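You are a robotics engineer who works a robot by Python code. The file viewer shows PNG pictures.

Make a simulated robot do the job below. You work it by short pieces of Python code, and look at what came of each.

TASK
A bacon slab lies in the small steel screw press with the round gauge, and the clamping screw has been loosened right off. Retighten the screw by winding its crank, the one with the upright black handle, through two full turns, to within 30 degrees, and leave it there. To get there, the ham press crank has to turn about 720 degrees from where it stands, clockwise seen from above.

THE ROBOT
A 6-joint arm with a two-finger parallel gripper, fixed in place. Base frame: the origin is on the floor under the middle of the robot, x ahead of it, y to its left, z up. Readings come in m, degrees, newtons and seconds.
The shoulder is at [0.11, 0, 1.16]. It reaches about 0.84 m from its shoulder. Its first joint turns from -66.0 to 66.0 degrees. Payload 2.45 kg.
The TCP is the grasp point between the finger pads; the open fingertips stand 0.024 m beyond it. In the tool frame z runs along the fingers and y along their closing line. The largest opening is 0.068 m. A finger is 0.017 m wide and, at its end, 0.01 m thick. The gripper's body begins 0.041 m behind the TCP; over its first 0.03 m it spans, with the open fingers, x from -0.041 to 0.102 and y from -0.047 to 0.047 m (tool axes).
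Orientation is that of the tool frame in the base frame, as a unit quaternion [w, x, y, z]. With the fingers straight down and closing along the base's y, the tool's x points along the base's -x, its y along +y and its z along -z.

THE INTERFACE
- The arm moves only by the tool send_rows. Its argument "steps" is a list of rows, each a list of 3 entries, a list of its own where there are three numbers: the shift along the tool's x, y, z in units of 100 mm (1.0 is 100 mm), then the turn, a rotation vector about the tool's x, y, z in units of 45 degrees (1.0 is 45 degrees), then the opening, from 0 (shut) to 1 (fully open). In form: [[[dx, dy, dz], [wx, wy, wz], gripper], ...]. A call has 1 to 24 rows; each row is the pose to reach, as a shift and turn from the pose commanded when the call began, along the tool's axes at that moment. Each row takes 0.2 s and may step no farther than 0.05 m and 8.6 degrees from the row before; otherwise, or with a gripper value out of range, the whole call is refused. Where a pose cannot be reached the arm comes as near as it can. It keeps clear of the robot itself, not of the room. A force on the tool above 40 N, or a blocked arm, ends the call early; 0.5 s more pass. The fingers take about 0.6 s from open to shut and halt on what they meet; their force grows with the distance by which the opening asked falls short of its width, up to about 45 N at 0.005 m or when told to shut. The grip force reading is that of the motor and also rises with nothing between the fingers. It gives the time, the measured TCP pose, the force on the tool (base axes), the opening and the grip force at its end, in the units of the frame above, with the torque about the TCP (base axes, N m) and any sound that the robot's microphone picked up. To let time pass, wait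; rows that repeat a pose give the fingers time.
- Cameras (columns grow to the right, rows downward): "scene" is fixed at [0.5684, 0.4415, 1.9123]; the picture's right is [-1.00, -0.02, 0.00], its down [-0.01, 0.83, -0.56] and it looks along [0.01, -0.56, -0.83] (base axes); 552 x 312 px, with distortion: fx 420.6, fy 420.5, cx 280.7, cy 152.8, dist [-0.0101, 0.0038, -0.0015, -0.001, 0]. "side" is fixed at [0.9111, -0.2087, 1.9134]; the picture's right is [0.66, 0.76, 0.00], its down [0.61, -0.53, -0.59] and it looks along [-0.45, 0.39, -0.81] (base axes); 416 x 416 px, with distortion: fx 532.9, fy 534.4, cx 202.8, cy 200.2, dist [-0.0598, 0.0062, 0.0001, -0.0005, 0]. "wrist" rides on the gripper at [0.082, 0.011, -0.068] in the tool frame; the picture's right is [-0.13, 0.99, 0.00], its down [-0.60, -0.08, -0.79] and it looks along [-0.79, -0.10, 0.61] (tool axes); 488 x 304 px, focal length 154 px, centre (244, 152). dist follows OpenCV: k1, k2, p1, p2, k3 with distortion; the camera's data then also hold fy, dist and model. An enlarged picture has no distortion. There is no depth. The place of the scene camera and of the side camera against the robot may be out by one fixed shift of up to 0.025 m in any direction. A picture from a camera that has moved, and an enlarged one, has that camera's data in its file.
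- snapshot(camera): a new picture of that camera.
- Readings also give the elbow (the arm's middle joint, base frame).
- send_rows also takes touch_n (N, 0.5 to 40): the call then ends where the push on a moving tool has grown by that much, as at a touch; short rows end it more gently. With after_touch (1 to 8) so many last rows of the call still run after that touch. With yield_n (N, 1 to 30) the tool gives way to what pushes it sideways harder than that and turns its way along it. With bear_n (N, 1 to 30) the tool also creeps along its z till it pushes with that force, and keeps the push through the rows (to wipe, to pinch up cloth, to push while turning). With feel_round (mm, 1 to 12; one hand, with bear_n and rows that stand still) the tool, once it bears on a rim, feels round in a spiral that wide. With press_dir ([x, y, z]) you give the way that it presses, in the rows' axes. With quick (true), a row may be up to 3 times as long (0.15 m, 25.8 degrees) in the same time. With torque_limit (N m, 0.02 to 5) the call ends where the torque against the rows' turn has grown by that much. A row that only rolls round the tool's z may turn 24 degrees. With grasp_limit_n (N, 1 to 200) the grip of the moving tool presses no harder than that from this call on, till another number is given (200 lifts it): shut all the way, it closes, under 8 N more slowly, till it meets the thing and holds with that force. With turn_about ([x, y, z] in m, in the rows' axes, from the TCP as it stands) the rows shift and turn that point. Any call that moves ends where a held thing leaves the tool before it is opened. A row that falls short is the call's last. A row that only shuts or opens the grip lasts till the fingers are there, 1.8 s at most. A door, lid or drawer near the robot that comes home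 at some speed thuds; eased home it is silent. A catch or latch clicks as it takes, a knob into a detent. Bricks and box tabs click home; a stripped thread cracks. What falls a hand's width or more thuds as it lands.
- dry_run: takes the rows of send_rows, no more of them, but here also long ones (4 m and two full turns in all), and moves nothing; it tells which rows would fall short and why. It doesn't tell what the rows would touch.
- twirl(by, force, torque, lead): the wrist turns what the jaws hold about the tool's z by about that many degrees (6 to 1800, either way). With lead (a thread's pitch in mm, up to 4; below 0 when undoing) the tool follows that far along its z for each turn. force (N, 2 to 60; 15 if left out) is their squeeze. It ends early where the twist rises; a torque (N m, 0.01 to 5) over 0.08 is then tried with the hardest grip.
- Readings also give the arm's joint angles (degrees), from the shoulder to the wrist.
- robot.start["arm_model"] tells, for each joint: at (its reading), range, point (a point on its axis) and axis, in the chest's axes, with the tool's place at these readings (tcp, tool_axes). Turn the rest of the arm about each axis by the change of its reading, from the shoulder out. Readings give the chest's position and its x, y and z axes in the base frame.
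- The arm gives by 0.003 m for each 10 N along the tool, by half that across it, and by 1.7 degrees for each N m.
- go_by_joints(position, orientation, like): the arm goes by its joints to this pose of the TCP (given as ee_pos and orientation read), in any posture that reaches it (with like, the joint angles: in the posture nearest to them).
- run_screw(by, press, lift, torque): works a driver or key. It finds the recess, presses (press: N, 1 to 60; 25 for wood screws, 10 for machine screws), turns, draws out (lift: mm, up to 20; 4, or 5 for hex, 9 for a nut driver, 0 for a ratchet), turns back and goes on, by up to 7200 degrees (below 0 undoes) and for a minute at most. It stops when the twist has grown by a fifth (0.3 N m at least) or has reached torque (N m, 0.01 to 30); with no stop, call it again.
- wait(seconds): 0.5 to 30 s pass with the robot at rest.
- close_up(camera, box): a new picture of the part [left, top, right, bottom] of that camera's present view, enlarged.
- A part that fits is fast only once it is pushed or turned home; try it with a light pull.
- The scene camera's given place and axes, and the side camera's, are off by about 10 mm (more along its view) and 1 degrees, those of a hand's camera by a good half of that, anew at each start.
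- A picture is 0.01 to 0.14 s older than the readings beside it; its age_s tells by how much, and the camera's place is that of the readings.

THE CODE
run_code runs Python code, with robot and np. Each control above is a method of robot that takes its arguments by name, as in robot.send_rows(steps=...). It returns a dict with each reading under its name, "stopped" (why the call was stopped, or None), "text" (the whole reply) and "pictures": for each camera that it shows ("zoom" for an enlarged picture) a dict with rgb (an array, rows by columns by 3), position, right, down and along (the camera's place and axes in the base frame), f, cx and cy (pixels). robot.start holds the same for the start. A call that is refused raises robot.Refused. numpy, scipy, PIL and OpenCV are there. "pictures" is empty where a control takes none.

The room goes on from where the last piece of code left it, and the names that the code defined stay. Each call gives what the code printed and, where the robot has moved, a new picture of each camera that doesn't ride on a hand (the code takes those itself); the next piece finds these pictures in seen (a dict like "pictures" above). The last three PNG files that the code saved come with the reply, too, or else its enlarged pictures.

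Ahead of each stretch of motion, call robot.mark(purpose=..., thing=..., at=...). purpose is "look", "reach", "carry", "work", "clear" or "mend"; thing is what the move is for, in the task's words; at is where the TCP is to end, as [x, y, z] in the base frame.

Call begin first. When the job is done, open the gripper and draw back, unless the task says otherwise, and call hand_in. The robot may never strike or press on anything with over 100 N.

Request:
begin()

```text
The code runs in /workdir/runs/start0.
t: 0.0
ee_pos: [0.4359, -0.0114, 1.4158]
orientation: [0.0, 0.0, 1.0, -0.001]
force: [-0.2, -0.6, -0.1]
wrist_torque: [-0.01, -0.01, 0.01]
finger_gap: 0.0681
grasp_force: 0.1
joint angles: [1.7, -5.0, 0.0, 80.3, 0.0, 104.7, -1.7]
elbow: [0.1104, 0.0004, 1.4789]
chest position: [0.1098, 0.0004, 1.1594]
chest axes: [[1.0, 0.0, 0.0], [0.0, 1.0, 0.0], [0.0, 0.0, 1.0]]
at 0 s; pictures: scene, side
```

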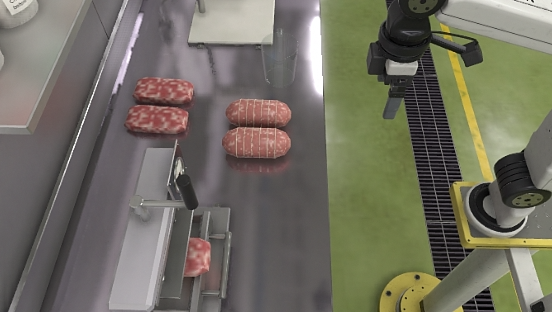

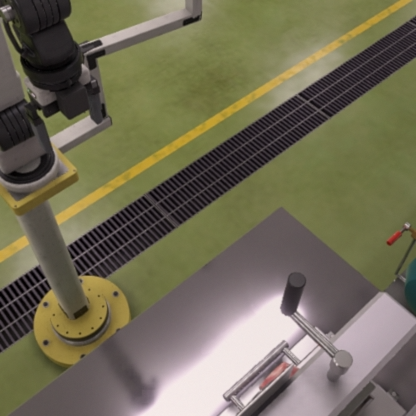

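```python
import json
from PIL import Image
print(robot.start.keys())
print(robot.start["arm_model"])
for k,p in robot.start["pictures"].items():
    print(k,{a:b for a,b in p.items() if a!='rgb'})
z1=robot.close_up(camera="scene",box=[100,130,260,312])
z2=robot.close_up(camera="side",box=[210,250,380,416])
w=robot.snapshot(camera="wrist")
for n,z in (("z1",z1),("z2",z2),("w",w)):
    for k,p in z["pictures"].items():
        print(k,p['rgb'].shape,{a:b for a,b in p.items() if a!='rgb'})
        Image.fromarray(p['rgb']).save(n+".png")
```

```text
dict_keys(['stopped', 'text', 't', 'ee_pos', 'orientation', 'force', 'wrist_torque', 'finger_gap', 'grasp_force', 'joint angles', 'elbow', 'chest position', 'chest axes', 'pictures', 'arm_model'])
{'at': [1.75, -4.99, 0.0, 80.3, -0.01, 104.69, -1.75], 'range': [[-64.0, 64.0], [-18.0, 155.0], [0.0, 0.0], [2.0, 147.0], [-164.0, 164.0], [-115.0, 115.0], [-172.0, 172.0]], 'point': [[0.0, 0.0, -0.118], [0.0, 0.0, 0.0], [-0.0083, 0.0003, 0.0947], [0.001, 0.0, 0.3181], [0.0999, -0.003, 0.3737], [0.3256, -0.0099, 0.4328], [0.3256, -0.0099, 0.3668]], 'axis': [[0.0, 0.0, -1.0], [0.0305, 0.9995, 0.0], [0.0, 0.0, 0.0], [0.0305, 0.9995, 0.0], [0.9669, -0.0295, 0.2535], [0.0305, 0.9995, -0.0001], [0.0, -0.0001, -1.0]], 'slides': [False, False, False, False, False, False, False], 'tcp': [0.3256, -0.01, 0.2558], 'tool_axes': [[-1.0, 0.0, 0.0], [0.0, 1.0, -0.0001], [0.0, -0.0001, -1.0]]}
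scene {'position': array([0.5684, 0.4415, 1.9123]), 'right': array([-0.9999, -0.0154,  0.    ]), 'down': array([-0.0128,  0.8315, -0.5554]), 'along': array([ 0.0085, -0.5554, -0.8316]), 'f': 420.6, 'cx': 280.7, 'cy': 152.8, 'fy': 420.5, 'dist': array([-0.0101,  0.0038, -0.0015, -0.001 ,  0.    ]), 'model': 'radial', 'age_s': 0.095}
wrist {'position': array([3.5190e-01, 4.0000e-04, 1.4829e+00]), 'right': array([ 1.284e-01,  9.917e-01, -5.000e-04]), 'down': array([ 0.6047, -0.0778,  0.7926]), 'along': array([ 0.786 , -0.1021, -0.6097]), 'f': 153.8, 'cx': 244.0, 'cy': 152.0, 'age_s': 0.019}
side {'position': array([ 0.9111, -0.2087,  1.9134]), 'right': array([0.6554, 0.7553, 0.    ]), 'down': array([ 0.6088, -0.5283, -0.5919]), 'along': array([-0.447 ,  0.3879, -0.806 ]), 'f': 532.9, 'cx': 202.8, 'cy': 200.2, 'fy': 534.4, 'dist': array([-0.0598,  0.0062,  0.0001, -0.0005,  0.    ]), 'model': 'radial', 'age_s': 0.072}
zoom (315, 552, 3) {'position': array([0.5684, 0.4415, 1.9123]), 'right': array([-0.9999, -0.0154,  0.    ]), 'down': array([-0.0128,  0.8315, -0.5554]), 'along': array([ 0.0085, -0.5554, -0.8316]), 'f': 723.9, 'cx': 449.6, 'cy': 39.1, 'age_s': 0.095}
zoom (416, 416, 3) {'position': array([ 0.9111, -0.2087,  1.9134]), 'right': array([0.6554, 0.7553, 0.    ]), 'down': array([ 0.6088, -0.5283, -0.5919]), 'along': array([-0.447 ,  0.3879, -0.806 ]), 'f': 1281.0, 'cx': -17.5, 'cy': -114.8, 'age_s': 0.072}
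wrist (304, 488, 3) {'position': array([3.5190e-01, 4.0000e-04, 1.4829e+00]), 'right': array([ 1.284e-01,  9.917e-01, -5.000e-04]), 'down': array([ 0.6047, -0.0778,  0.7926]), 'along': array([ 0.786 , -0.1021, -0.6097]), 'f': 153.8, 'cx': 244.0, 'cy': 152.0, 'age_s': 0.019}
at 0 s; pictures: z1.png, z2.png, w.png
```

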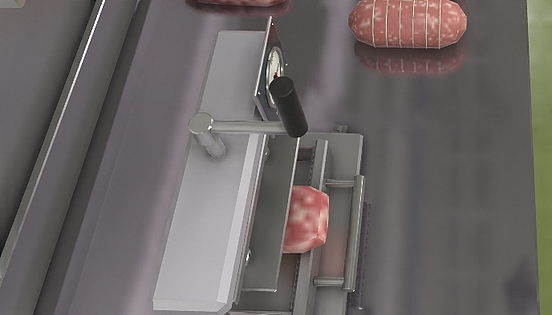

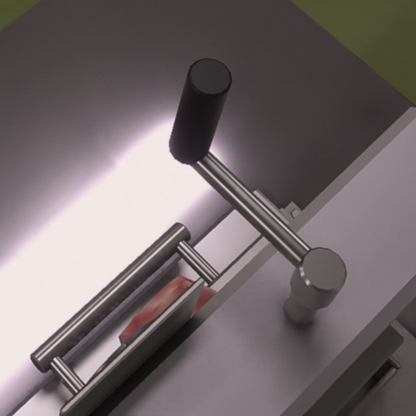

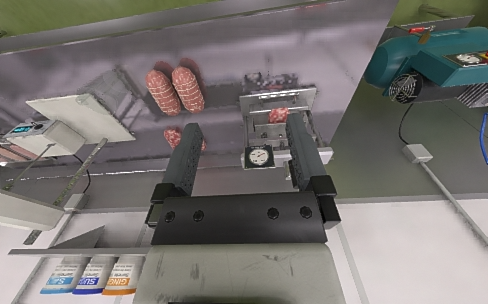

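```python
import cv2
def zoom(cam,box,name,scale=2):
    z=robot.close_up(camera=cam,box=box)["pictures"]["zoom"]
    im=Image.fromarray(z['rgb']); im=im.resize((im.width*scale,im.height*scale),Image.LANCZOS); im.save(name+".png")
    print(name,z['rgb'].shape,z['f'],z['cx'],z['cy'])
    return z
zs=zoom("scene",[120,160,220,220],"zs")
zd=zoom("side",[265,265,365,385],"zd")
zw=zoom("wrist",[220,70,350,200],"zw")
```

```text
zs (315, 552, 3) 2197.8 854.8 -37.7
zd (416, 416, 3) 1817.8 -178.8 -220.9
zw (304, 488, 3) 359.6 148.1 191.8
at 0 s; pictures: zs.png, zd.png, zw.png
```

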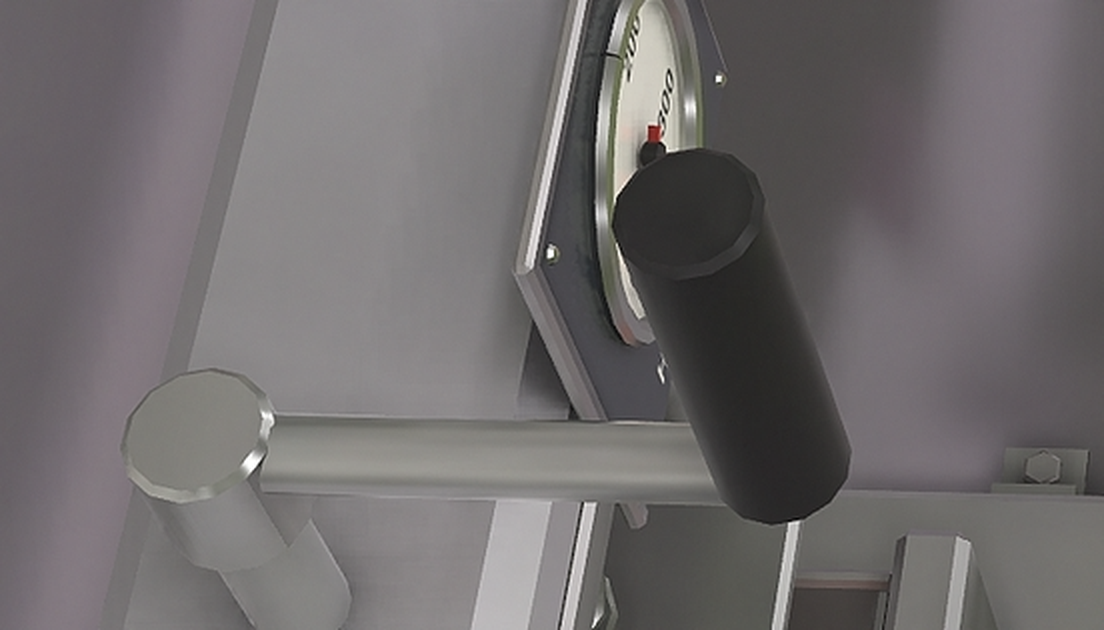

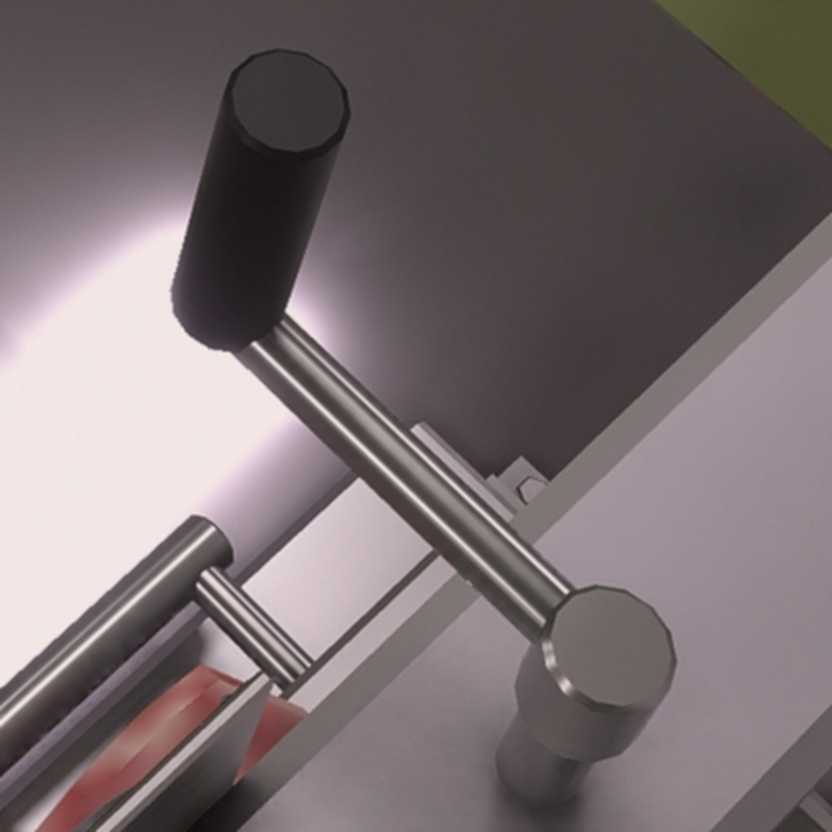

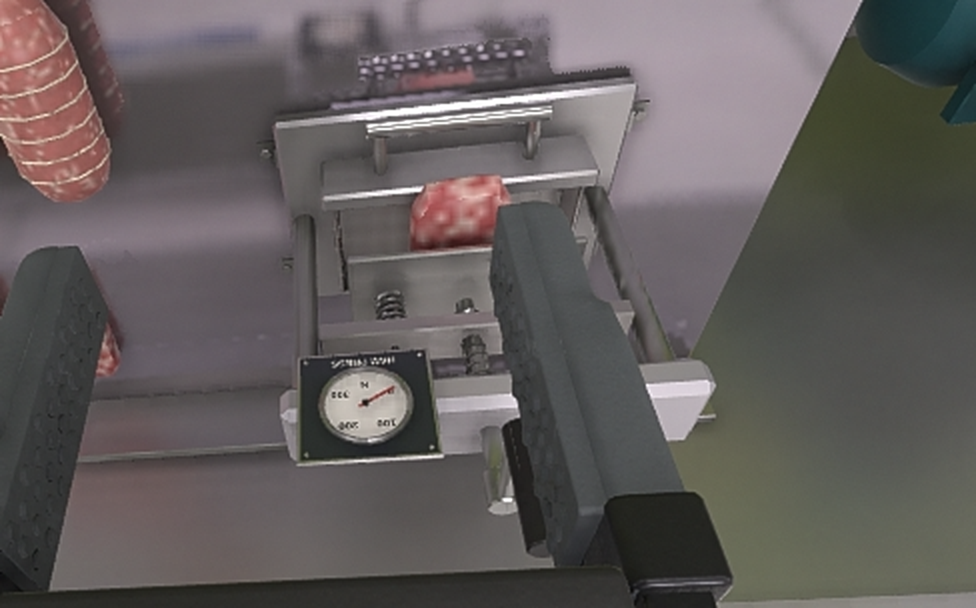

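```python
def ray(p,u,v,s=2):
    u=(u+0.5)/s-0.5; v=(v+0.5)/s-0.5
    d=p['along']+p['right']*(u-p['cx'])/p['f']+p['down']*(v-p['cy'])/p.get('fy',p['f'])
    return np.array(p['position']),d/np.linalg.norm(d)
def tri(*rays):
    A=np.zeros((3,3));b=np.zeros(3)
    for o,d in rays:
        M=np.eye(3)-np.outer(d,d);A+=M;b+=M@o
    x=np.linalg.solve(A,b)
    return x,[float(np.linalg.norm(np.cross(x-o,d))) for o,d in rays]
def proj(p,X,s=1):
    d=np.array(X)-p['position'];z=d@p['along']
    return np.array([(p['cx']+p['f']*(d@p['right'])/z+.5)*s-.5,(p['cy']+p.get('fy',p['f'])*(d@p['down'])/z+.5)*s-.5])
H,e=tri(ray(zs,689,212),ray(zd,289,101));print(H,e)
C,e=tri(ray(zs,198,434),ray(zd,610,646));print(C,e)
B,e=tri(ray(zs,783,465),ray(zd,228,298));print(B,e)
print(np.linalg.norm((H-C)[:2]))
print(proj(zw,H,2),proj(zw,C,2),proj(zw,B,2))
print(tri(ray(zs,198,434),ray(zd,610,646),ray(zw,502,507)))
print("diam",120/2/zd['f']*((H-zd['position'])@zd['along']),150/2/zs['f']*((H-zs['position'])@zs['along']))
g1=zoom("scene",[350,30,450,130],"g1")
g2=zoom("side",[20,40,140,160],"g2")
print(proj(g1,robot.start['ee_pos'],2),proj(g2,robot.start['ee_pos'],2))
```

```text
[0.74216238 0.09296741 1.30024839] [0.005121435739982571, 0.005121435739982521]
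[0.84345859 0.09277328 1.22051619] [0.004343941863675517, 0.004343941863675549]
[0.74207323 0.0935103  1.21214919] [0.004715175990455843, 0.004715175990455699]
0.10129639875301388
[546.60710008 531.96789558] [504.12973094 494.06570802] [518.52356238 406.03274896]
(array([0.84387162, 0.09162531, 1.22690045]), [0.006610217698768955, 0.004002993777305218, 0.003960229814020138])
diam 0.022666919297742217 0.024025187637790477
g1 (315, 552, 3) 1320.5 -99.6 385.9
g2 (416, 416, 3) 1815.3 630.0 551.7
[356.57735294 377.58863199] [405.87566255 582.96629476]
at 0 s; pictures: g1.png, g2.png
```

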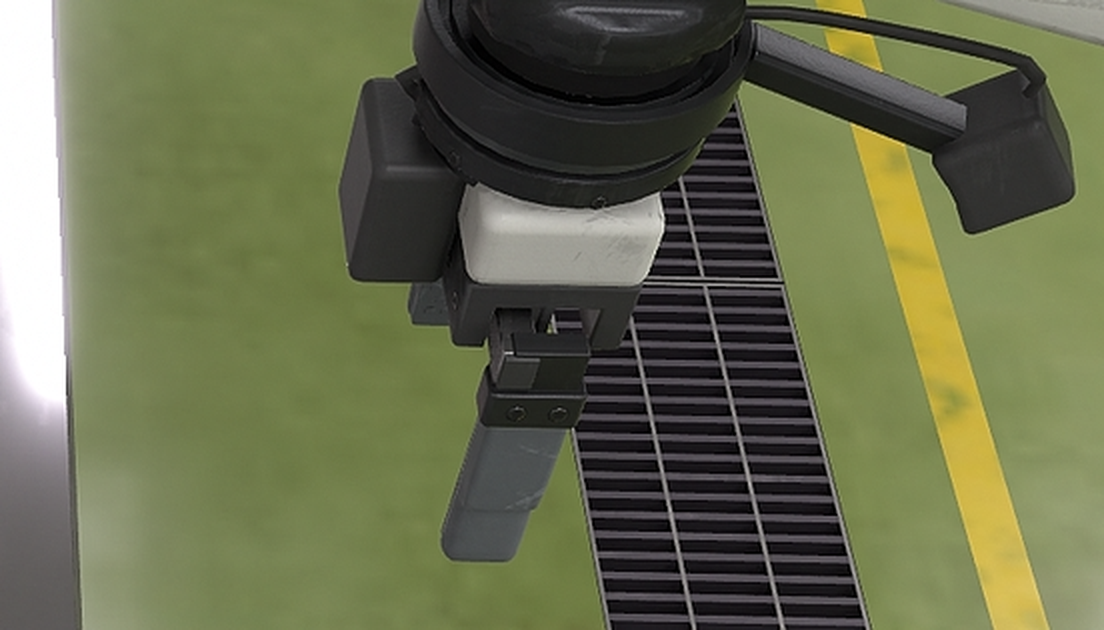

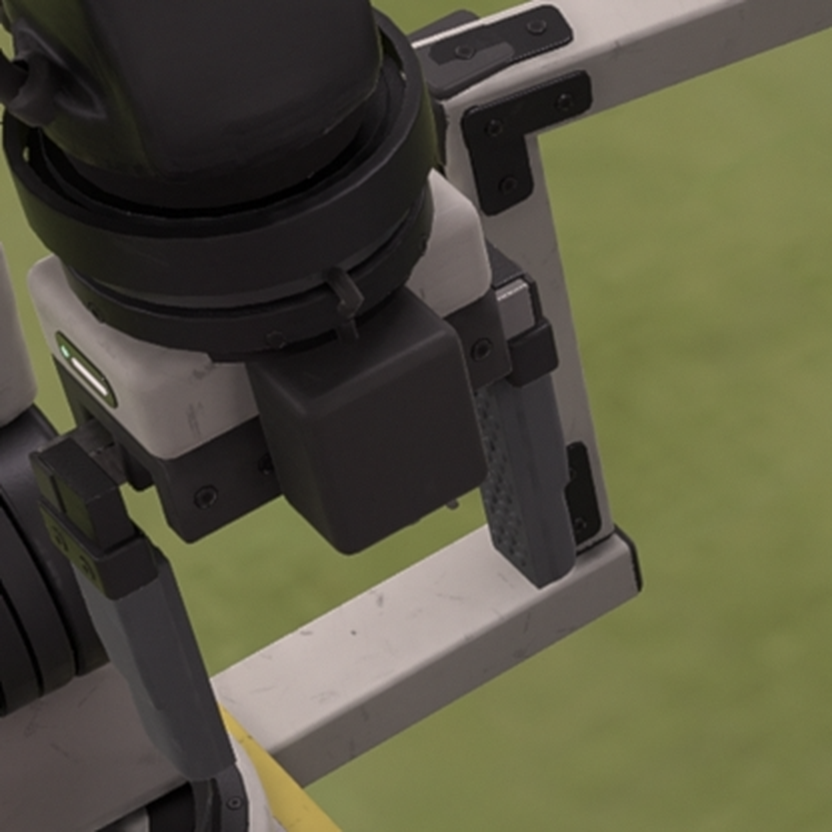

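```python
from scipy.spatial.transform import Rotation as Rot
def Rq(q): return Rot.from_quat([q[1],q[2],q[3],q[0]]).as_matrix()
P0=np.array(robot.start['ee_pos']);R0=Rq(robot.start['orientation'])
for sy in (1,-1):
  for yy in (0.034,0.044):
    for xx in (-0.0085,0.0085):
        X=P0+R0@np.array([xx,sy*yy,0.024])
        print(sy,yy,xx,proj(g1,X,2).round(),proj(g2,X,2).round(),proj(zw,X,2).round())
g1b=zoom("scene",[365,70,425,125],"g1b")
g2b=zoom("side",[70,75,130,135],"g2b")
g2c=zoom("side",[15,100,75,160],"g2c")
```

```text
1 0.034 -0.0085 [320. 543.] [598. 611.] [490. 281.]
1 0.034 0.0085 [387. 544.] [549. 565.] [499. 203.]
1 0.044 -0.0085 [323. 575.] [639. 587.] [549. 276.]
1 0.044 0.0085 [392. 575.] [590. 541.] [565. 197.]
-1 0.034 -0.0085 [296. 343.] [303. 780.] [115. 316.]
-1 0.034 0.0085 [360. 343.] [256. 730.] [ 82. 246.]
-1 0.044 -0.0085 [293. 315.] [258. 806.] [ 63. 320.]
-1 0.044 0.0085 [356. 316.] [211. 756.] [ 24. 252.]
g1b (315, 552, 3) 2399.1 -377.0 472.6
g2b (416, 416, 3) 3650.9 915.8 861.6
g2c (416, 416, 3) 3620.5 1287.2 687.2
at 0 s; pictures: g1b.png, g2b.png, g2c.png
```

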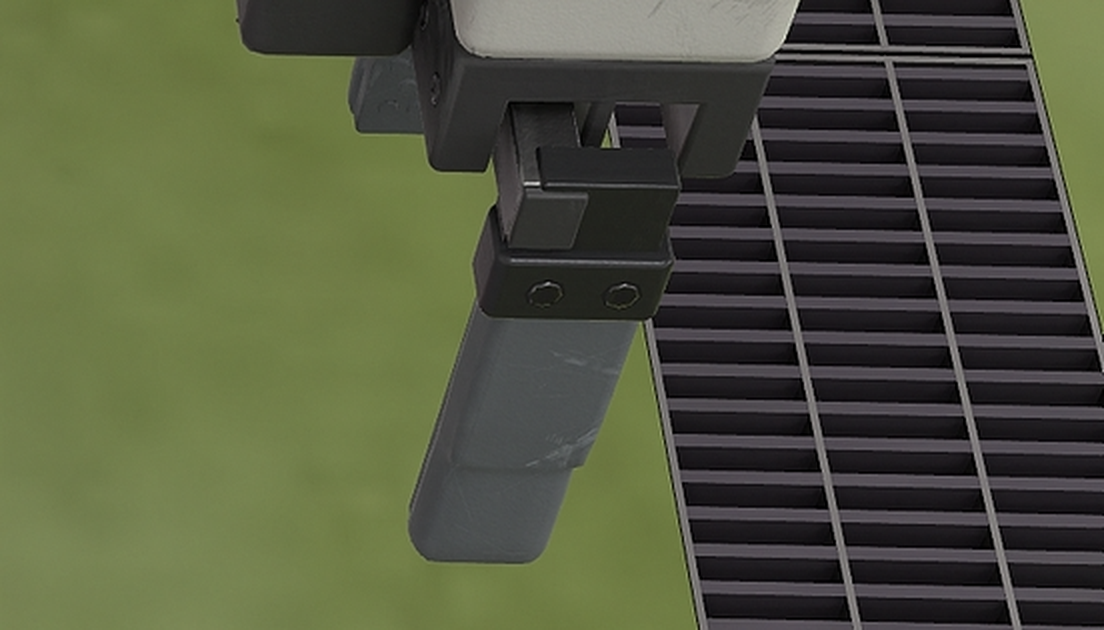

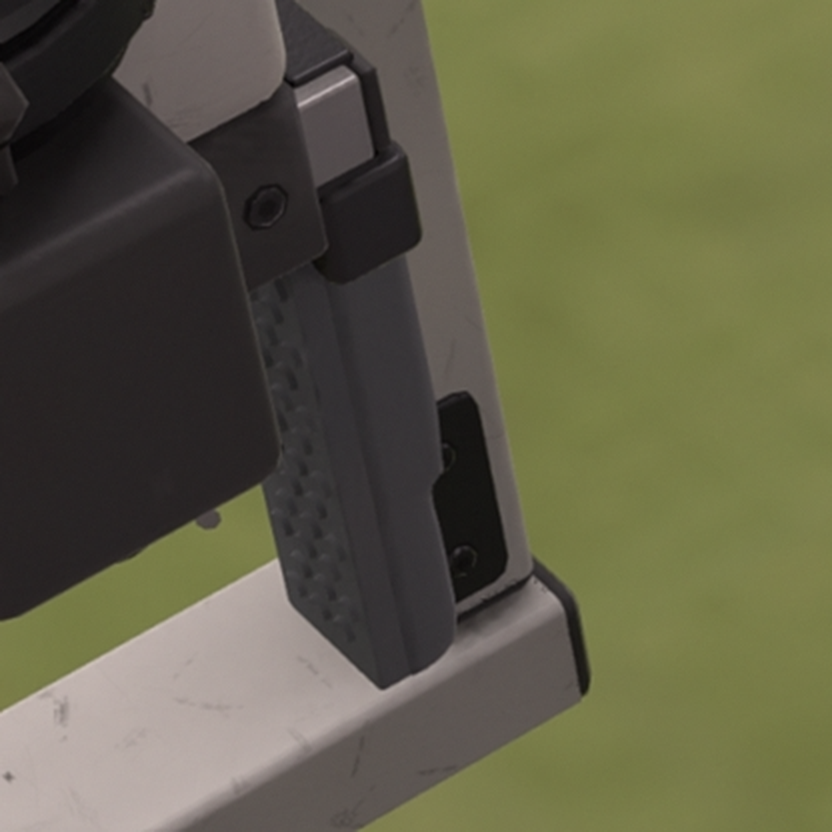

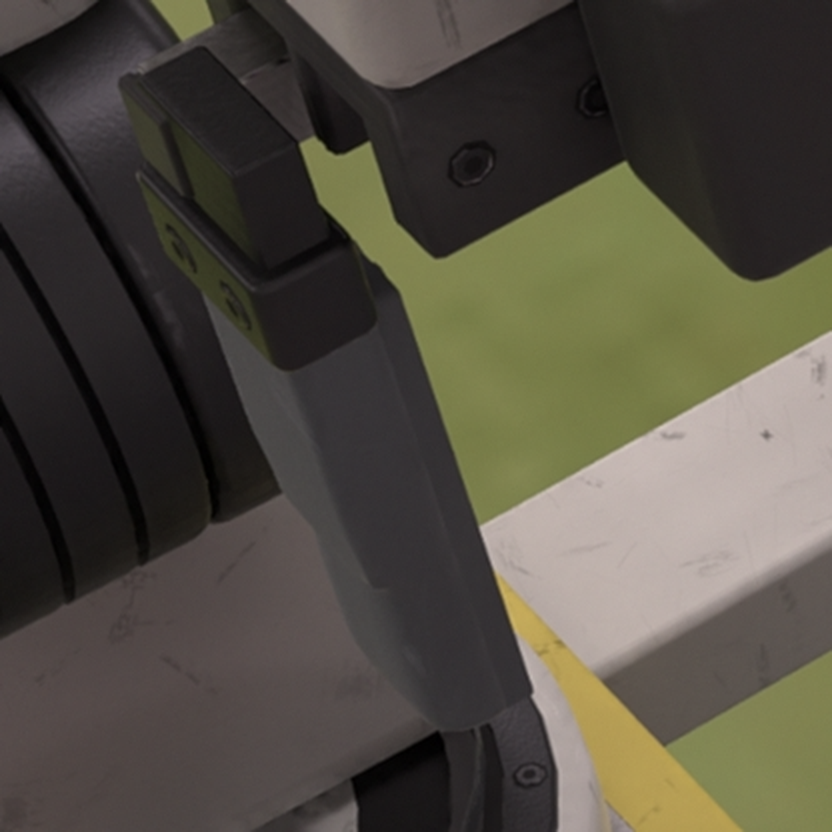

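```python
from scipy.optimize import least_squares
am=robot.start['arm_model'];chest=np.array(robot.start['chest position'])
def fk(q,allpts=False):
    R=np.eye(3);t=np.zeros(3);pts=[]
    for i in range(7):
        a=np.array(am['axis'][i]);p=np.array(am['point'][i])
        pts.append(R@p+t+chest)
        if np.linalg.norm(a)<.5: continue
        Ri=Rot.from_rotvec(a/np.linalg.norm(a)*np.radians(q[i]-am['at'][i])).as_matrix()
        t=t+R@(p-Ri@p);R=R@Ri
    P=R@np.array(am['tcp'])+t+chest
    Rt=R@np.array(am['tool_axes']).T
    return (P,Rt,pts) if allpts else (P,Rt)
for q in ([0,75,0,2,0,0,0],[0,75,0,5,0,0,0],[0,70,0,10,0,0,0],[0,70,0,20,0,-10,0],[0,90,0,0,0,0,0]):
    P,R,pts=fk(q,True);print(q,P.round(4),R[:,2].round(3),np.linalg.norm(P-chest),np.linalg.norm(pts[5]-chest))
# bundle
def cam_adj(p,d,Rt=None):
    q=dict(p);dp=d[:3];dr=d[3:6]
    if Rt is not None: dp=Rt@dp;dr=Rt@dr
    M=Rot.from_rotvec(dr).as_matrix()
    q['position']=np.array(p['position'])+dp
    for k in('right','down','along'):q[k]=M@p[k]
    return q
T=lambda x,y,z:P0+R0@np.array([x,y,z])
known=[('scene',g1,None,T(0,.043,.024),(478,560),4),('scene',g1b,None,T(-.0085,-.034,.024),(357,133),8),
 ('side',g2b,None,T(-.0085,.034,.024),(383,689),6),('side',g2b,None,T(.0085,.034,.024),(290,600),6),('side',g2c,None,T(-.0085,-.034,.024),(533,693),6),
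 ('wrist',zw,R0,T(-.0085,.034,.024),(491,272),6),('wrist',zw,R0,T(.0085,.034,.024),(499,207),6),('wrist',zw,R0,T(-.0085,-.034,.024),(108,312),6),('wrist',zw,R0,T(.0085,-.034,.024),(79,247),6)]
obs=[('scene',zs,None,'H',(689,212),3),('side',zd,None,'H',(289,101),3),('scene',zs,None,'C',(198,434),3),('side',zd,None,'C',(610,646),3),('wrist',zw,R0,'C',(502,506),3),
 ('scene',zs,None,'B',(783,465),6),('side',zd,None,'B',(228,298),6),('wrist',zw,R0,'H',(545,548),5),
 ('scene',zs,None,'b1',(1042,467),3),('wrist',zw,R0,'b1',(266,153),3),('side',zd,None,'b2',(532,490),3),('wrist',zw,R0,'b2',(640,108),3)]
def solve(known,obs):
    names=sorted({o[3] for o in obs})
    def unpack(x):
        d={'scene':x[0:6].copy(),'side':x[6:12].copy(),'wrist':x[12:18].copy()}
        d['scene'][:3]+=x[18:21];d['side'][:3]+=x[18:21]
        return d,{n:x[21+3*i:24+3*i] for i,n in enumerate(names)}
    def res(x):
        d,pts=unpack(x);r=[]
        for c,p,Rt,X,uv,s in known:r+=list((proj(cam_adj(p,d[c],Rt),X,2)-uv)/s)
        for c,p,Rt,n,uv,s in obs:r+=list((proj(cam_adj(p,d[c],Rt),pts[n],2)-uv)/s)
        r+=list((pts['H']-pts['B'])[:2]/.001)
        sg=np.array([.009]*3+[.012]*3+[.009]*3+[.012]*3+[.004]*3+[.007]*3+[.012]*3)
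        return np.r_[r,x[:21]/sg]
    x0=np.r_[np.zeros(21),np.tile([.8,.1,1.2],len(names))]
    s=least_squares(res,x0,x_scale=.01);d,pts=unpack(s.x)
    cov=np.linalg.inv(s.jac.T@s.jac);sd=np.sqrt(np.diag(cov))
    for i,n in enumerate(names):print(n,pts[n].round(4),sd[21+3*i:24+3*i].round(4))
    print({k:v.round(4) for k,v in d.items()},s.cost);print(s.fun.round(1))
    return d,pts
dc,pts=solve(known,obs)
```

```text
[0, 75, 0, 2, 0, 0, 0] [9.2370e-01 4.0000e-04 1.3586e+00] [0.974 0.    0.225] 0.8379092857185384 0.6609286308992497
[0, 75, 0, 5, 0, 0, 0] [9.3060e-01 4.0000e-04 1.3322e+00] [0.985 0.    0.174] 0.8387783210156672 0.6619002421507011
[0, 70, 0, 10, 0, 0, 0] [9.2470e-01 4.0000e-04 1.3593e+00] [0.985 0.    0.174] 0.839023931824097 0.6625129268413288
[0, 70, 0, 20, 0, -10, 0] [9.3480e-01 4.0000e-04 1.3002e+00] [0.985 0.    0.174] 0.8369586484344129 0.6599621091078248
[0, 90, 0, 0, 0, 0, 0] [9.4680e-01 4.0000e-04 1.1593e+00] [1. 0. 0.] 0.8370295985857927 0.6600295881029764
B [0.7554 0.0963 1.2207] [0.0028 0.0021 0.0036]
C [0.8536 0.096  1.2269] [0.0036 0.0024 0.0038]
H [0.7554 0.0962 1.3056] [0.0027 0.002  0.0026]
b1 [ 0.7752 -0.0823  0.8651] [0.005  0.0044 0.0103]
b2 [0.773 0.278 0.86 ] [0.0048 0.0052 0.01  ]
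{'scene': array([ 0.0226, -0.0088, -0.0196, -0.0017,  0.0011,  0.0073]), 'side': array([ 0.0054,  0.005 , -0.0099,  0.0034,  0.0028, -0.0045]), 'wrist': array([-0.0002, -0.0004,  0.0004, -0.002 , -0.0037, -0.0061])} 7.608012293715468
[ 0.2  0.1 -0.6 -0.1 -0.1  0.4 -1.  -0.3  1.1 -0.3 -0.5  1.3 -0.2 -0.9
  0.6  0.2 -0.2 -0.6 -0.2  0.1 -0.3 -0.1  0.2 -0.1  0.2  0.2  0.7 -0.1
  0.2 -0.2  0.1  0.2  0.2  0.1  0.   0.1 -0.2  0.2 -0.   0.   0.   0.
  0.  -0.2  1.3 -0.8 -0.9 -0.1  0.1  0.6 -0.6  0.7  0.2  0.3  0.2 -0.4
 -0.1 -0.1  0.1 -0.3 -0.5 -0.9  0.9 -0.1 -1. ]
at 0 s; pictures: none, as the robot has not moved
```

```python
zs2=zoom("scene",[135,125,215,185],"zs2")
zw2=zoom("wrist",[240,135,320,190],"zw2")
zw3=zoom("wrist",[240,100,320,150],"zw3")
```

```text
zs2 (315, 552, 3) 2200.9 828.9 145.4
zw2 (304, 488, 3) 850.0 45.0 94.0
zw3 (304, 488, 3) 935.0 25.1 316.2
at 0 s; pictures: zs2.png, zw2.png, zw3.png
```

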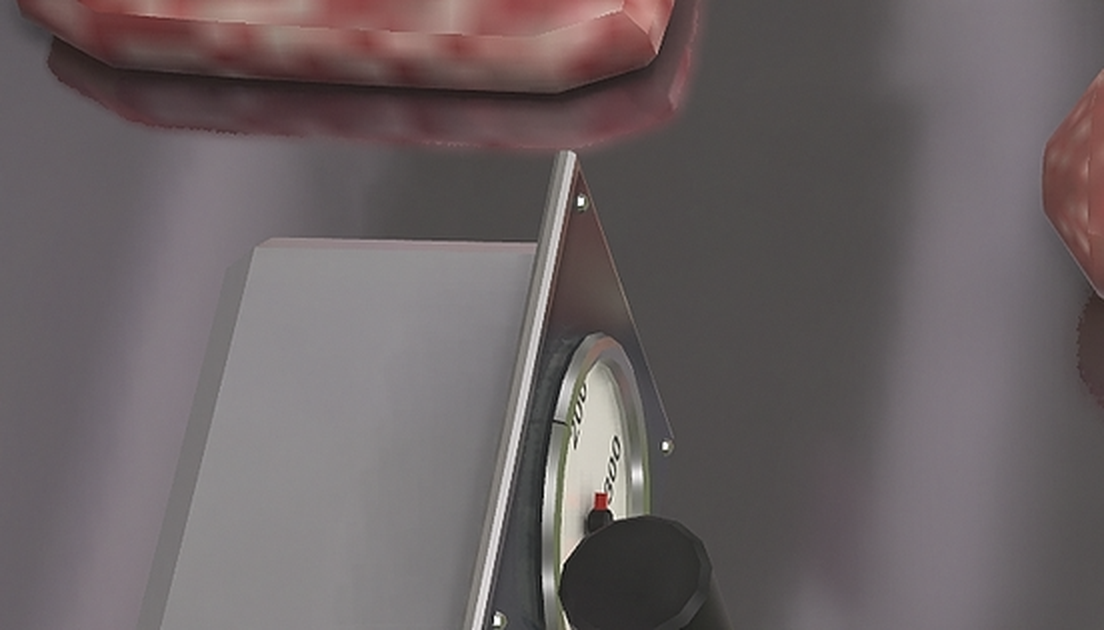

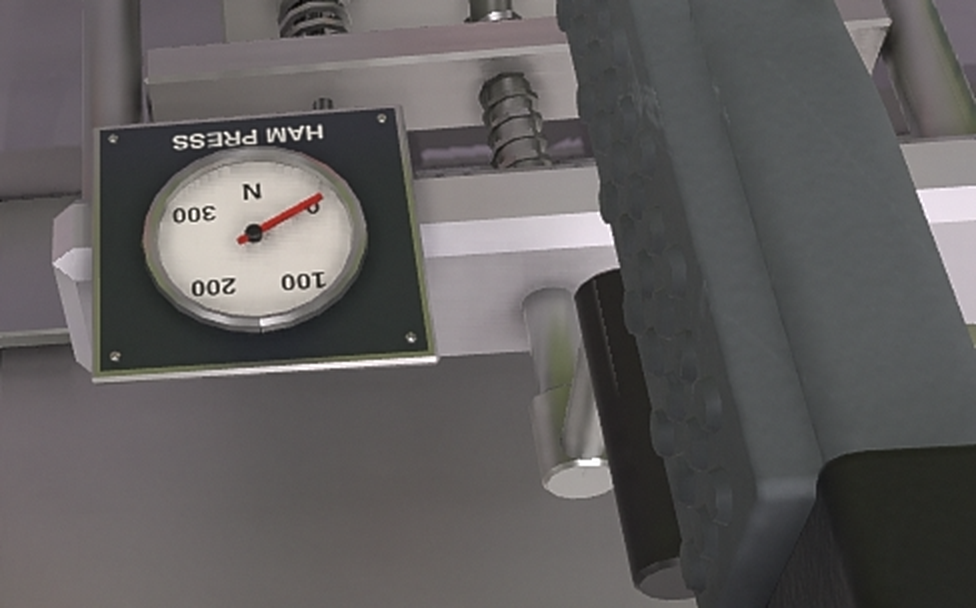

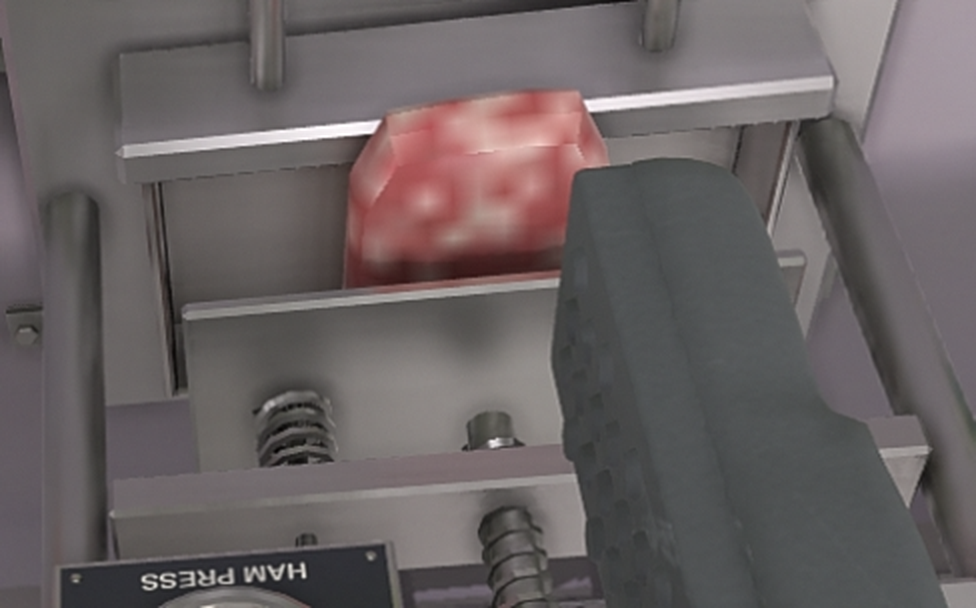

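```python
obs=[o for o in obs if not(o[0]=='wrist' and o[3] in 'HC')]
obs+=[('wrist',zw2,R0,'C',(579,478),4),('wrist',zw2,R0,'H',(683,576),8),('wrist',zw2,R0,'B',(613,292),8),
('scene',zs2,None,'g1',(581,202),3),('wrist',zw2,R0,'g1',(115,356),3),
('scene',zs,None,'g2',(552,254),3),('wrist',zw2,R0,'g2',(411,338),3),
('scene',zs2,None,'g3',(667,446),3),('wrist',zw2,R0,'g3',(113,138),3),
('scene',zs2,None,'gt1',(566,153),4),('wrist',zw2,R0,'gt1',(93,381),4),
('scene',zs,None,'gt2',(522,271),4),('wrist',zw2,R0,'gt2',(438,361),4)]
dc,pts=solve(known,obs)
def ik(P,R,q0):
    idx=[0,1,3,4,5,6]
    def res(x):
        q=np.zeros(7);q[idx]=x;p,r=fk(q)
        return np.r_[(p-P)*1000,Rot.from_matrix(r@R.T).as_rotvec()*200,(x-np.array(q0)[idx])*1e-3]
    s=least_squares(res,np.array(q0,float)[idx]);q=np.zeros(7);q[idx]=s.x
    return q,np.linalg.norm(s.fun[:6])
def Rlev(yaw,pitch=0):
    # tool z level, tool x up; pitch>0 = fingers down
    Rb=np.array([[0,0,1],[0,-1,0],[1,0,0.]])
    return Rot.from_euler('ZY',[yaw,pitch],degrees=True).as_matrix()@Rb
for yaw in (0,4,8.5,12,16):
  for q0 in ([-8,30,0,90,20,-30,160],[-8,30,0,90,-20,-30,-160],[-8,30,0,90,160,30,20]):
    q,e=ik(np.array([.745,.095,1.277]),Rlev(yaw),q0);print(yaw,q.round(1),round(e,2))
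```

```text
B [0.7555 0.0964 1.2209] [0.0027 0.002  0.0033]
C [0.8538 0.0961 1.2271] [0.0035 0.0023 0.0036]
H [0.7555 0.0963 1.3057] [0.0026 0.0019 0.0024]
b1 [ 0.7753 -0.0823  0.8643] [0.0049 0.0043 0.01  ]
b2 [0.7731 0.2781 0.8597] [0.0047 0.0052 0.0099]
g1 [ 0.8085 -0.0481  1.1987] [0.0034 0.0021 0.0037]
g2 [0.8086 0.0445 1.1991] [0.0033 0.0021 0.0036]
g3 [ 0.8083 -0.0478  1.1101] [0.0037 0.0024 0.0047]
gt1 [ 0.8112 -0.0551  1.2053] [0.0035 0.0023 0.0038]
gt2 [0.8111 0.0521 1.2064] [0.0034 0.0022 0.0037]
{'scene': array([ 0.0229, -0.0091, -0.0191, -0.0008,  0.0011,  0.0068]), 'side': array([ 0.0056,  0.0054, -0.0095,  0.0031,  0.0025, -0.0039]), 'wrist': array([-0.0002, -0.0004,  0.0004, -0.0019, -0.0034, -0.006 ])} 7.700215332135721
[ 0.2  0.1 -0.6 -0.1 -0.1  0.5 -1.  -0.3  1.1 -0.3 -0.5  1.3 -0.2 -0.9
  0.6  0.2 -0.1 -0.6 -0.2  0.2 -0.3 -0.1  0.2 -0.2  0.2  0.2  0.1 -0.3
  0.1  0.1  0.   0.  -0.1  0.2 -0.   0.   0.   0.   0.5 -0.2 -0.3  0.2
  0.3 -0.3  0.   0.1 -0.1  0.1  0.   0.  -0.1  0.1  0.   0.1 -0.1  0.1
 -0.  -0.1  0.2 -0.2 -0.  -0.   0.  -0.  -0.  -0.1  1.3 -0.9 -0.9 -0.1
  0.1  0.6 -0.6  0.8  0.2  0.3  0.2 -0.3 -0.1 -0.1  0.1 -0.3 -0.5 -0.9
  0.9 -0.1 -0.9]
0 [-11.6  25.3   0.   96.6  21.3 -33.7 162. ] 0.0
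0 [ -11.6   25.3    0.    96.6   21.3  -33.7 -198. ] 0.0
0 [-11.6  25.3   0.   96.6 201.3  33.7 -18. ] 0.0
4 [-10.1  25.    0.   97.   11.5 -32.5 170.3] 0.0
4 [ -10.1   25.     0.    97.    11.5  -32.5 -189.7] 0.0
4 [-10.1  25.    0.   97.  191.5  32.5  -9.7] 0.0
8.5 [-8.400e+00  2.480e+01  0.000e+00  9.720e+01 -1.000e-01 -3.200e+01
  1.801e+02] 0.0
8.5 [-8.400e+00  2.480e+01  0.000e+00  9.720e+01 -1.000e-01 -3.200e+01
 -1.799e+02] 0.0
8.5 [-8.400e+00  2.480e+01  0.000e+00  9.720e+01  1.799e+02  3.210e+01
  1.000e-01] 0.0
12 [ -7.1  24.9   0.   97.1  -9.2 -32.3 187.8] 0.0
12 [  -7.1   24.9    0.    97.1   -9.2  -32.3 -172.2] 0.0
12 [ -7.1  24.9   0.   97.1 170.8  32.4   7.8] 0.0
16 [ -5.6  25.2   0.   96.7 -19.1 -33.3 196.2] 0.0
16 [  -5.6   25.2    0.    96.7  -19.1  -33.3 -163.8] 0.0
16 [ -5.6  25.2   0.   96.7 160.8  33.4  16.2] 0.0
at 0 s; pictures: none, as the robot has not moved
```

```python
def quat(R):
    q=Rot.from_matrix(R).as_quat();return [float(q[3]),float(q[0]),float(q[1]),float(q[2])]
PITCH=-6;ZH=1.287
Rg=Rlev(2,PITCH)
Hn=pts['H'].copy();Hn[2]=ZH
Ppre=Hn-Rg[:,2]*0.06
qpre,e=ik(Ppre,Rg,[-8,30,0,90,20,-30,160]);print(Ppre,qpre.round(1),e)
qg,e=ik(Hn-Rg[:,2]*0.008,Rg,qpre);print(qg.round(1))
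qs=np.array(robot.start['joint angles'])
for s in np.linspace(0,1,11):
    P,R=fk(qs+(qpre-qs)*s);print(round(s,1),P.round(3),(P+R@[0,0,.024]).round(3),(P+R@[.1,.011,-.068]).round(3))
```

```text
[0.69585674 0.09418631 1.28072829] [-12.   19.    0.  108.7  14.3 -44.7 168.7] 1.2412887653861416e-05
[-10.9  26.5   0.   96.5  14.  -39.9 168.2]
0.0 [ 0.435 -0.009  1.415] [ 0.435 -0.009  1.391] [0.335 0.002 1.483]
0.1 [0.488 0.003 1.387] [0.492 0.003 1.364] [0.384 0.039 1.44 ]
0.2 [0.536 0.017 1.363] [0.544 0.018 1.341] [0.438 0.075 1.404]
0.3 [0.579 0.032 1.343] [0.591 0.034 1.322] [0.494 0.109 1.381]
0.4 [0.617 0.047 1.326] [0.632 0.049 1.308] [0.546 0.135 1.37 ]
0.5 [0.648 0.06  1.313] [0.666 0.063 1.297] [0.591 0.151 1.37 ]
0.6 [0.673 0.072 1.303] [0.693 0.075 1.29 ] [0.625 0.155 1.377]
0.7 [0.69  0.081 1.295] [0.712 0.084 1.286] [0.644 0.148 1.385]
0.8 [0.7   0.088 1.289] [0.723 0.091 1.284] [0.648 0.131 1.39 ]
0.9 [0.702 0.092 1.284] [0.726 0.094 1.283] [0.638 0.107 1.387]
1.0 [0.696 0.094 1.281] [0.72  0.095 1.283] [0.618 0.08  1.373]
at 0 s; pictures: none, as the robot has not moved
```

```python
Rg=Rlev(0,PITCH)
Ppre=Hn-Rg[:,2]*0.062
qpre,e=ik(Ppre,Rg,qpre);print(qpre.round(1))
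robot.mark(purpose="reach",thing="black handle of the ham press crank",at=[float(v) for v in (Hn-Rg[:,2]*0.006)])
r=robot.go_by_joints(position=Ppre.tolist(),orientation=quat(Rg),like=qpre.tolist())
print(r['text'])
P1=np.array(r['ee_pos']);R1=Rq(r['orientation'])
w1=robot.snapshot(camera="wrist")['pictures']['wrist']
Image.fromarray(w1['rgb']).resize((976,608),Image.LANCZOS).save('w1.png')
s1=zoom("scene",[160,150,280,220],"s1")
d1=zoom("side",[200,190,320,310],"d1")
```

```text
[-13.2  19.    0.  108.8  18.6 -45.5 165.3]
t: 5.2
ee_pos: [0.6947, 0.0967, 1.2797]
orientation: [0.0, 0.669, 0.0, 0.743]
force: [1.2, 0.3, -0.4]
wrist_torque: [0.0, 0.02, 0.03]
finger_gap: 0.0681
grasp_force: 0.2
joint angles: [-13.3, 19.1, 0.0, 108.8, 18.7, -45.6, 165.2]
elbow: [0.2355, 0.0289, 1.451]
chest position: [0.1098, 0.0004, 1.1594]
chest axes: [[1.0, 0.0, 0.0], [0.0, 1.0, 0.0], [0.0, 0.0, 1.0]]
s1 (315, 552, 3) 1886.4 548.3 12.5
d1 (416, 416, 3) 1837.0 9.6 35.7
at 5 s; pictures: scene, side, w1.png, s1.png, d1.png
```

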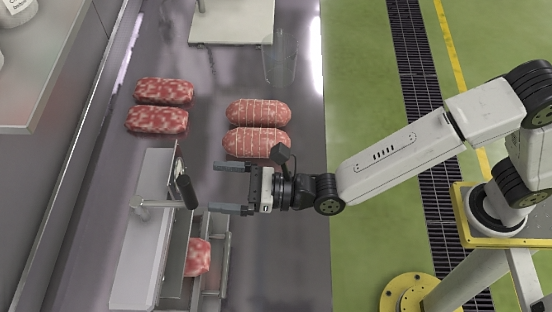

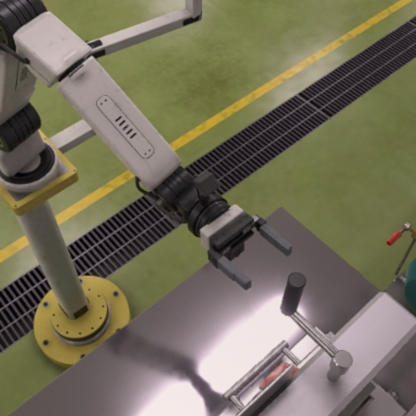

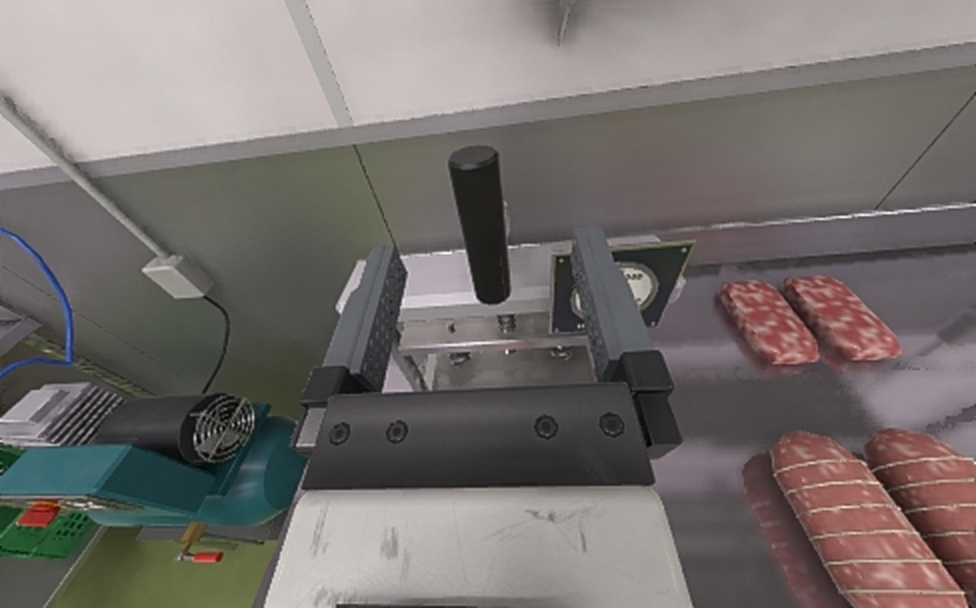

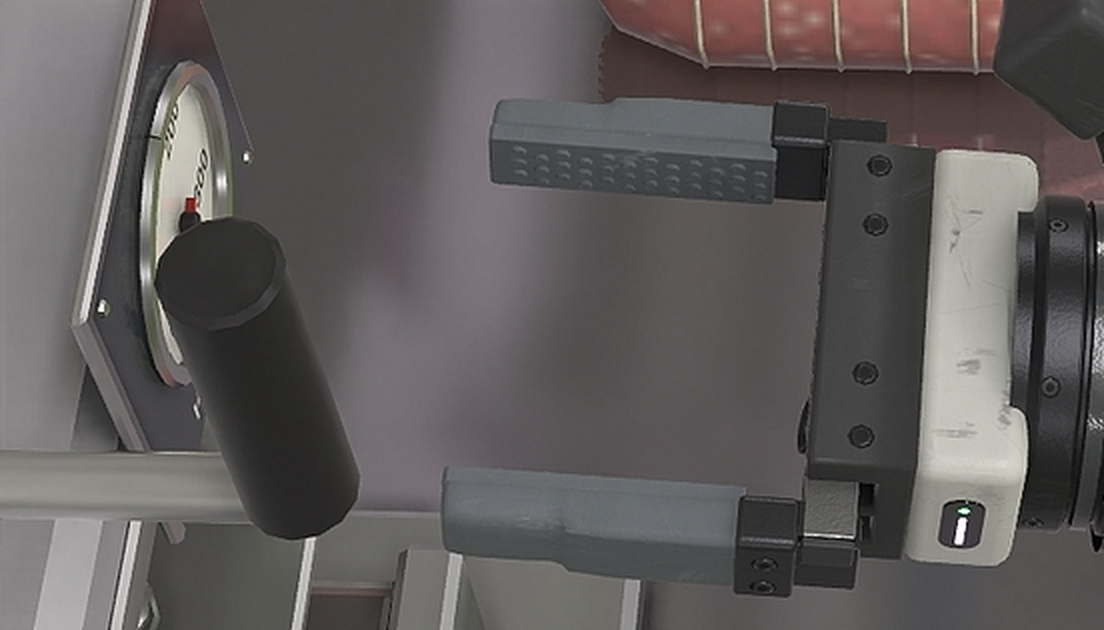

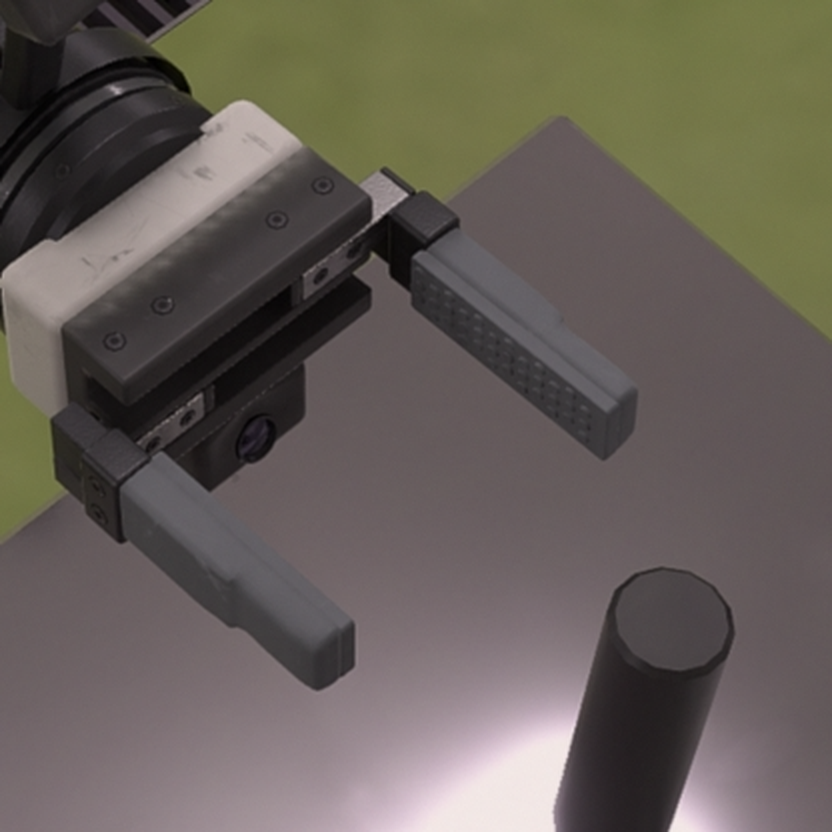

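```python
zw4=zoom("wrist",[190,60,310,160],"zw4")
T1=lambda x,y,z:P1+R1@np.array([x,y,z])
known2=known+[('scene',s1,None,T1(.0085,.034,.024),(491,139),3),('scene',s1,None,T1(-.0085,.034,.024),(491,182),3),('scene',s1,None,T1(.0085,-.034,.024),(445,467),3),
('side',d1,None,T1(.0085,-.034,.024),(608,423),3),('side',d1,None,T1(-.0085,-.034,.024),(603,460),3),('side',d1,None,T1(.0085,.034,.024),(355,623),3),('side',d1,None,T1(-.0085,.034,.024),(355,667),3)]
obs2=obs+[('wrist',w1,R1,'H',(473,157),2),('wrist',w1,R1,'B',(493,292),3),('wrist',w1,R1,'gt1',(696,241),2),('wrist',w1,R1,'gt2',(552,254),2)]
for i,(a,b,c) in enumerate(zip([(880,165),(875,224),(865,373),(861,436)],[(114,342),(162,305),(277,219),(322,185)],[(611,425),(546,426),(397,431),(339,433)])):
    obs2+=[('scene',s1,None,f's{i}',a,2),('side',d1,None,f's{i}',b,2),('wrist',w1,R1,f's{i}',c,3)]
dc,pts=solve(known2,obs2)
for i in range(4):print(R1.T@(pts[f's{i}']-P1))
print(np.linalg.norm((pts['H']-pts['C'])[:2]),np.linalg.norm((pts['C']-chest)[:2]))
```

```text
zw4 (304, 488, 3) 467.5 225.8 279.7
B [0.7605 0.101  1.2171] [0.0007 0.0007 0.0014]
C [0.8607 0.1016 1.2236] [0.0007 0.0005 0.001 ]
H [0.7604 0.101  1.3038] [0.0004 0.0004 0.0006]
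b1 [ 0.7831 -0.0817  0.85  ] [0.0032 0.0033 0.007 ]
b2 [0.7787 0.286  0.8466] [0.0029 0.0032 0.0061]
g1 [ 0.8159 -0.0461  1.1936] [0.0013 0.0011 0.0017]
g2 [0.8155 0.048  1.1939] [0.0011 0.0009 0.0015]
g3 [ 0.8161 -0.046   1.1029] [0.0017 0.0013 0.0023]
gt1 [ 0.8187 -0.0536  1.2003] [0.0015 0.0012 0.0017]
gt2 [0.8181 0.0555 1.2006] [0.0012 0.0009 0.0015]
s0 [0.6423 0.0678 1.2931] [0.0003 0.0004 0.0006]
s1 [0.6423 0.0808 1.2934] [0.0003 0.0004 0.0006]
s2 [0.6421 0.1124 1.2936] [0.0003 0.0004 0.0006]
s3 [0.642  0.1252 1.2935] [0.0003 0.0004 0.0006]
{'scene': array([ 0.0219, -0.0015, -0.0092,  0.002 ,  0.0007,  0.0149]), 'side': array([ 0.0131,  0.0083,  0.0026, -0.0008, -0.0025,  0.0046]), 'wrist': array([ 0.0008,  0.0009, -0.    ,  0.0022, -0.0027, -0.0118])} 32.87805309965763
[-0.1 -0.6 -0.   0.  -1.2  1.1 -1.6  0.3  1.3 -1.  -2.   2.  -1.8  0.1
 -0.3  0.5 -1.  -0.2 -0.9  0.3 -0.1  1.2 -0.6 -2.7 -0.5 -1.7 -0.4  2.4
  0.8 -1.3  0.7 -0.2  0.   0.8 -0.8  0.6  0.   0.1 -0.5  0.5  0.2 -0.2
 -0.1  0.3 -0.  -0.1  0.2 -0.3 -0.1  0.1  0.5  0.1  1.3  0.7 -0.   0.8
  0.6  0.1  0.   0.1 -0.1  0.1  0.   0.1 -0.1  0.1 -0.1 -0.2  0.2 -0.2
  0.2 -0.5 -0.1 -0.3  0.1  0.1 -0.3 -0.4 -0.4 -1.  -0.1  0.  -1.  -0.2
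 -0.3 -0.7 -0.   0.6  0.2 -0.2  1.2 -0.3  0.3  0.2  0.5 -0.1  1.  -0.2
  0.2 -0.   0.3 -0.1  0.5 -0.1  0.3 -0.1  0.5 -0.2  0.6  0.  -0.2 -0.
  0.9 -0.5 -0.7  0.2  0.1  1.2 -0.1  0.6  0.6 -0.1 -0.2  0.4  0.2  0.2
 -0.   0.3 -0.4 -1.7  1.1  0.2 -0.2]
[ 0.01881069  0.02893581 -0.05072205]
[ 0.01914619  0.01592873 -0.05068465]
[ 0.01926998 -0.0156529  -0.05082384]
[ 0.01925681 -0.02850199 -0.05094527]
0.10038395665346293 0.7577280170874351
at 5 s; pictures: zw4.png
```

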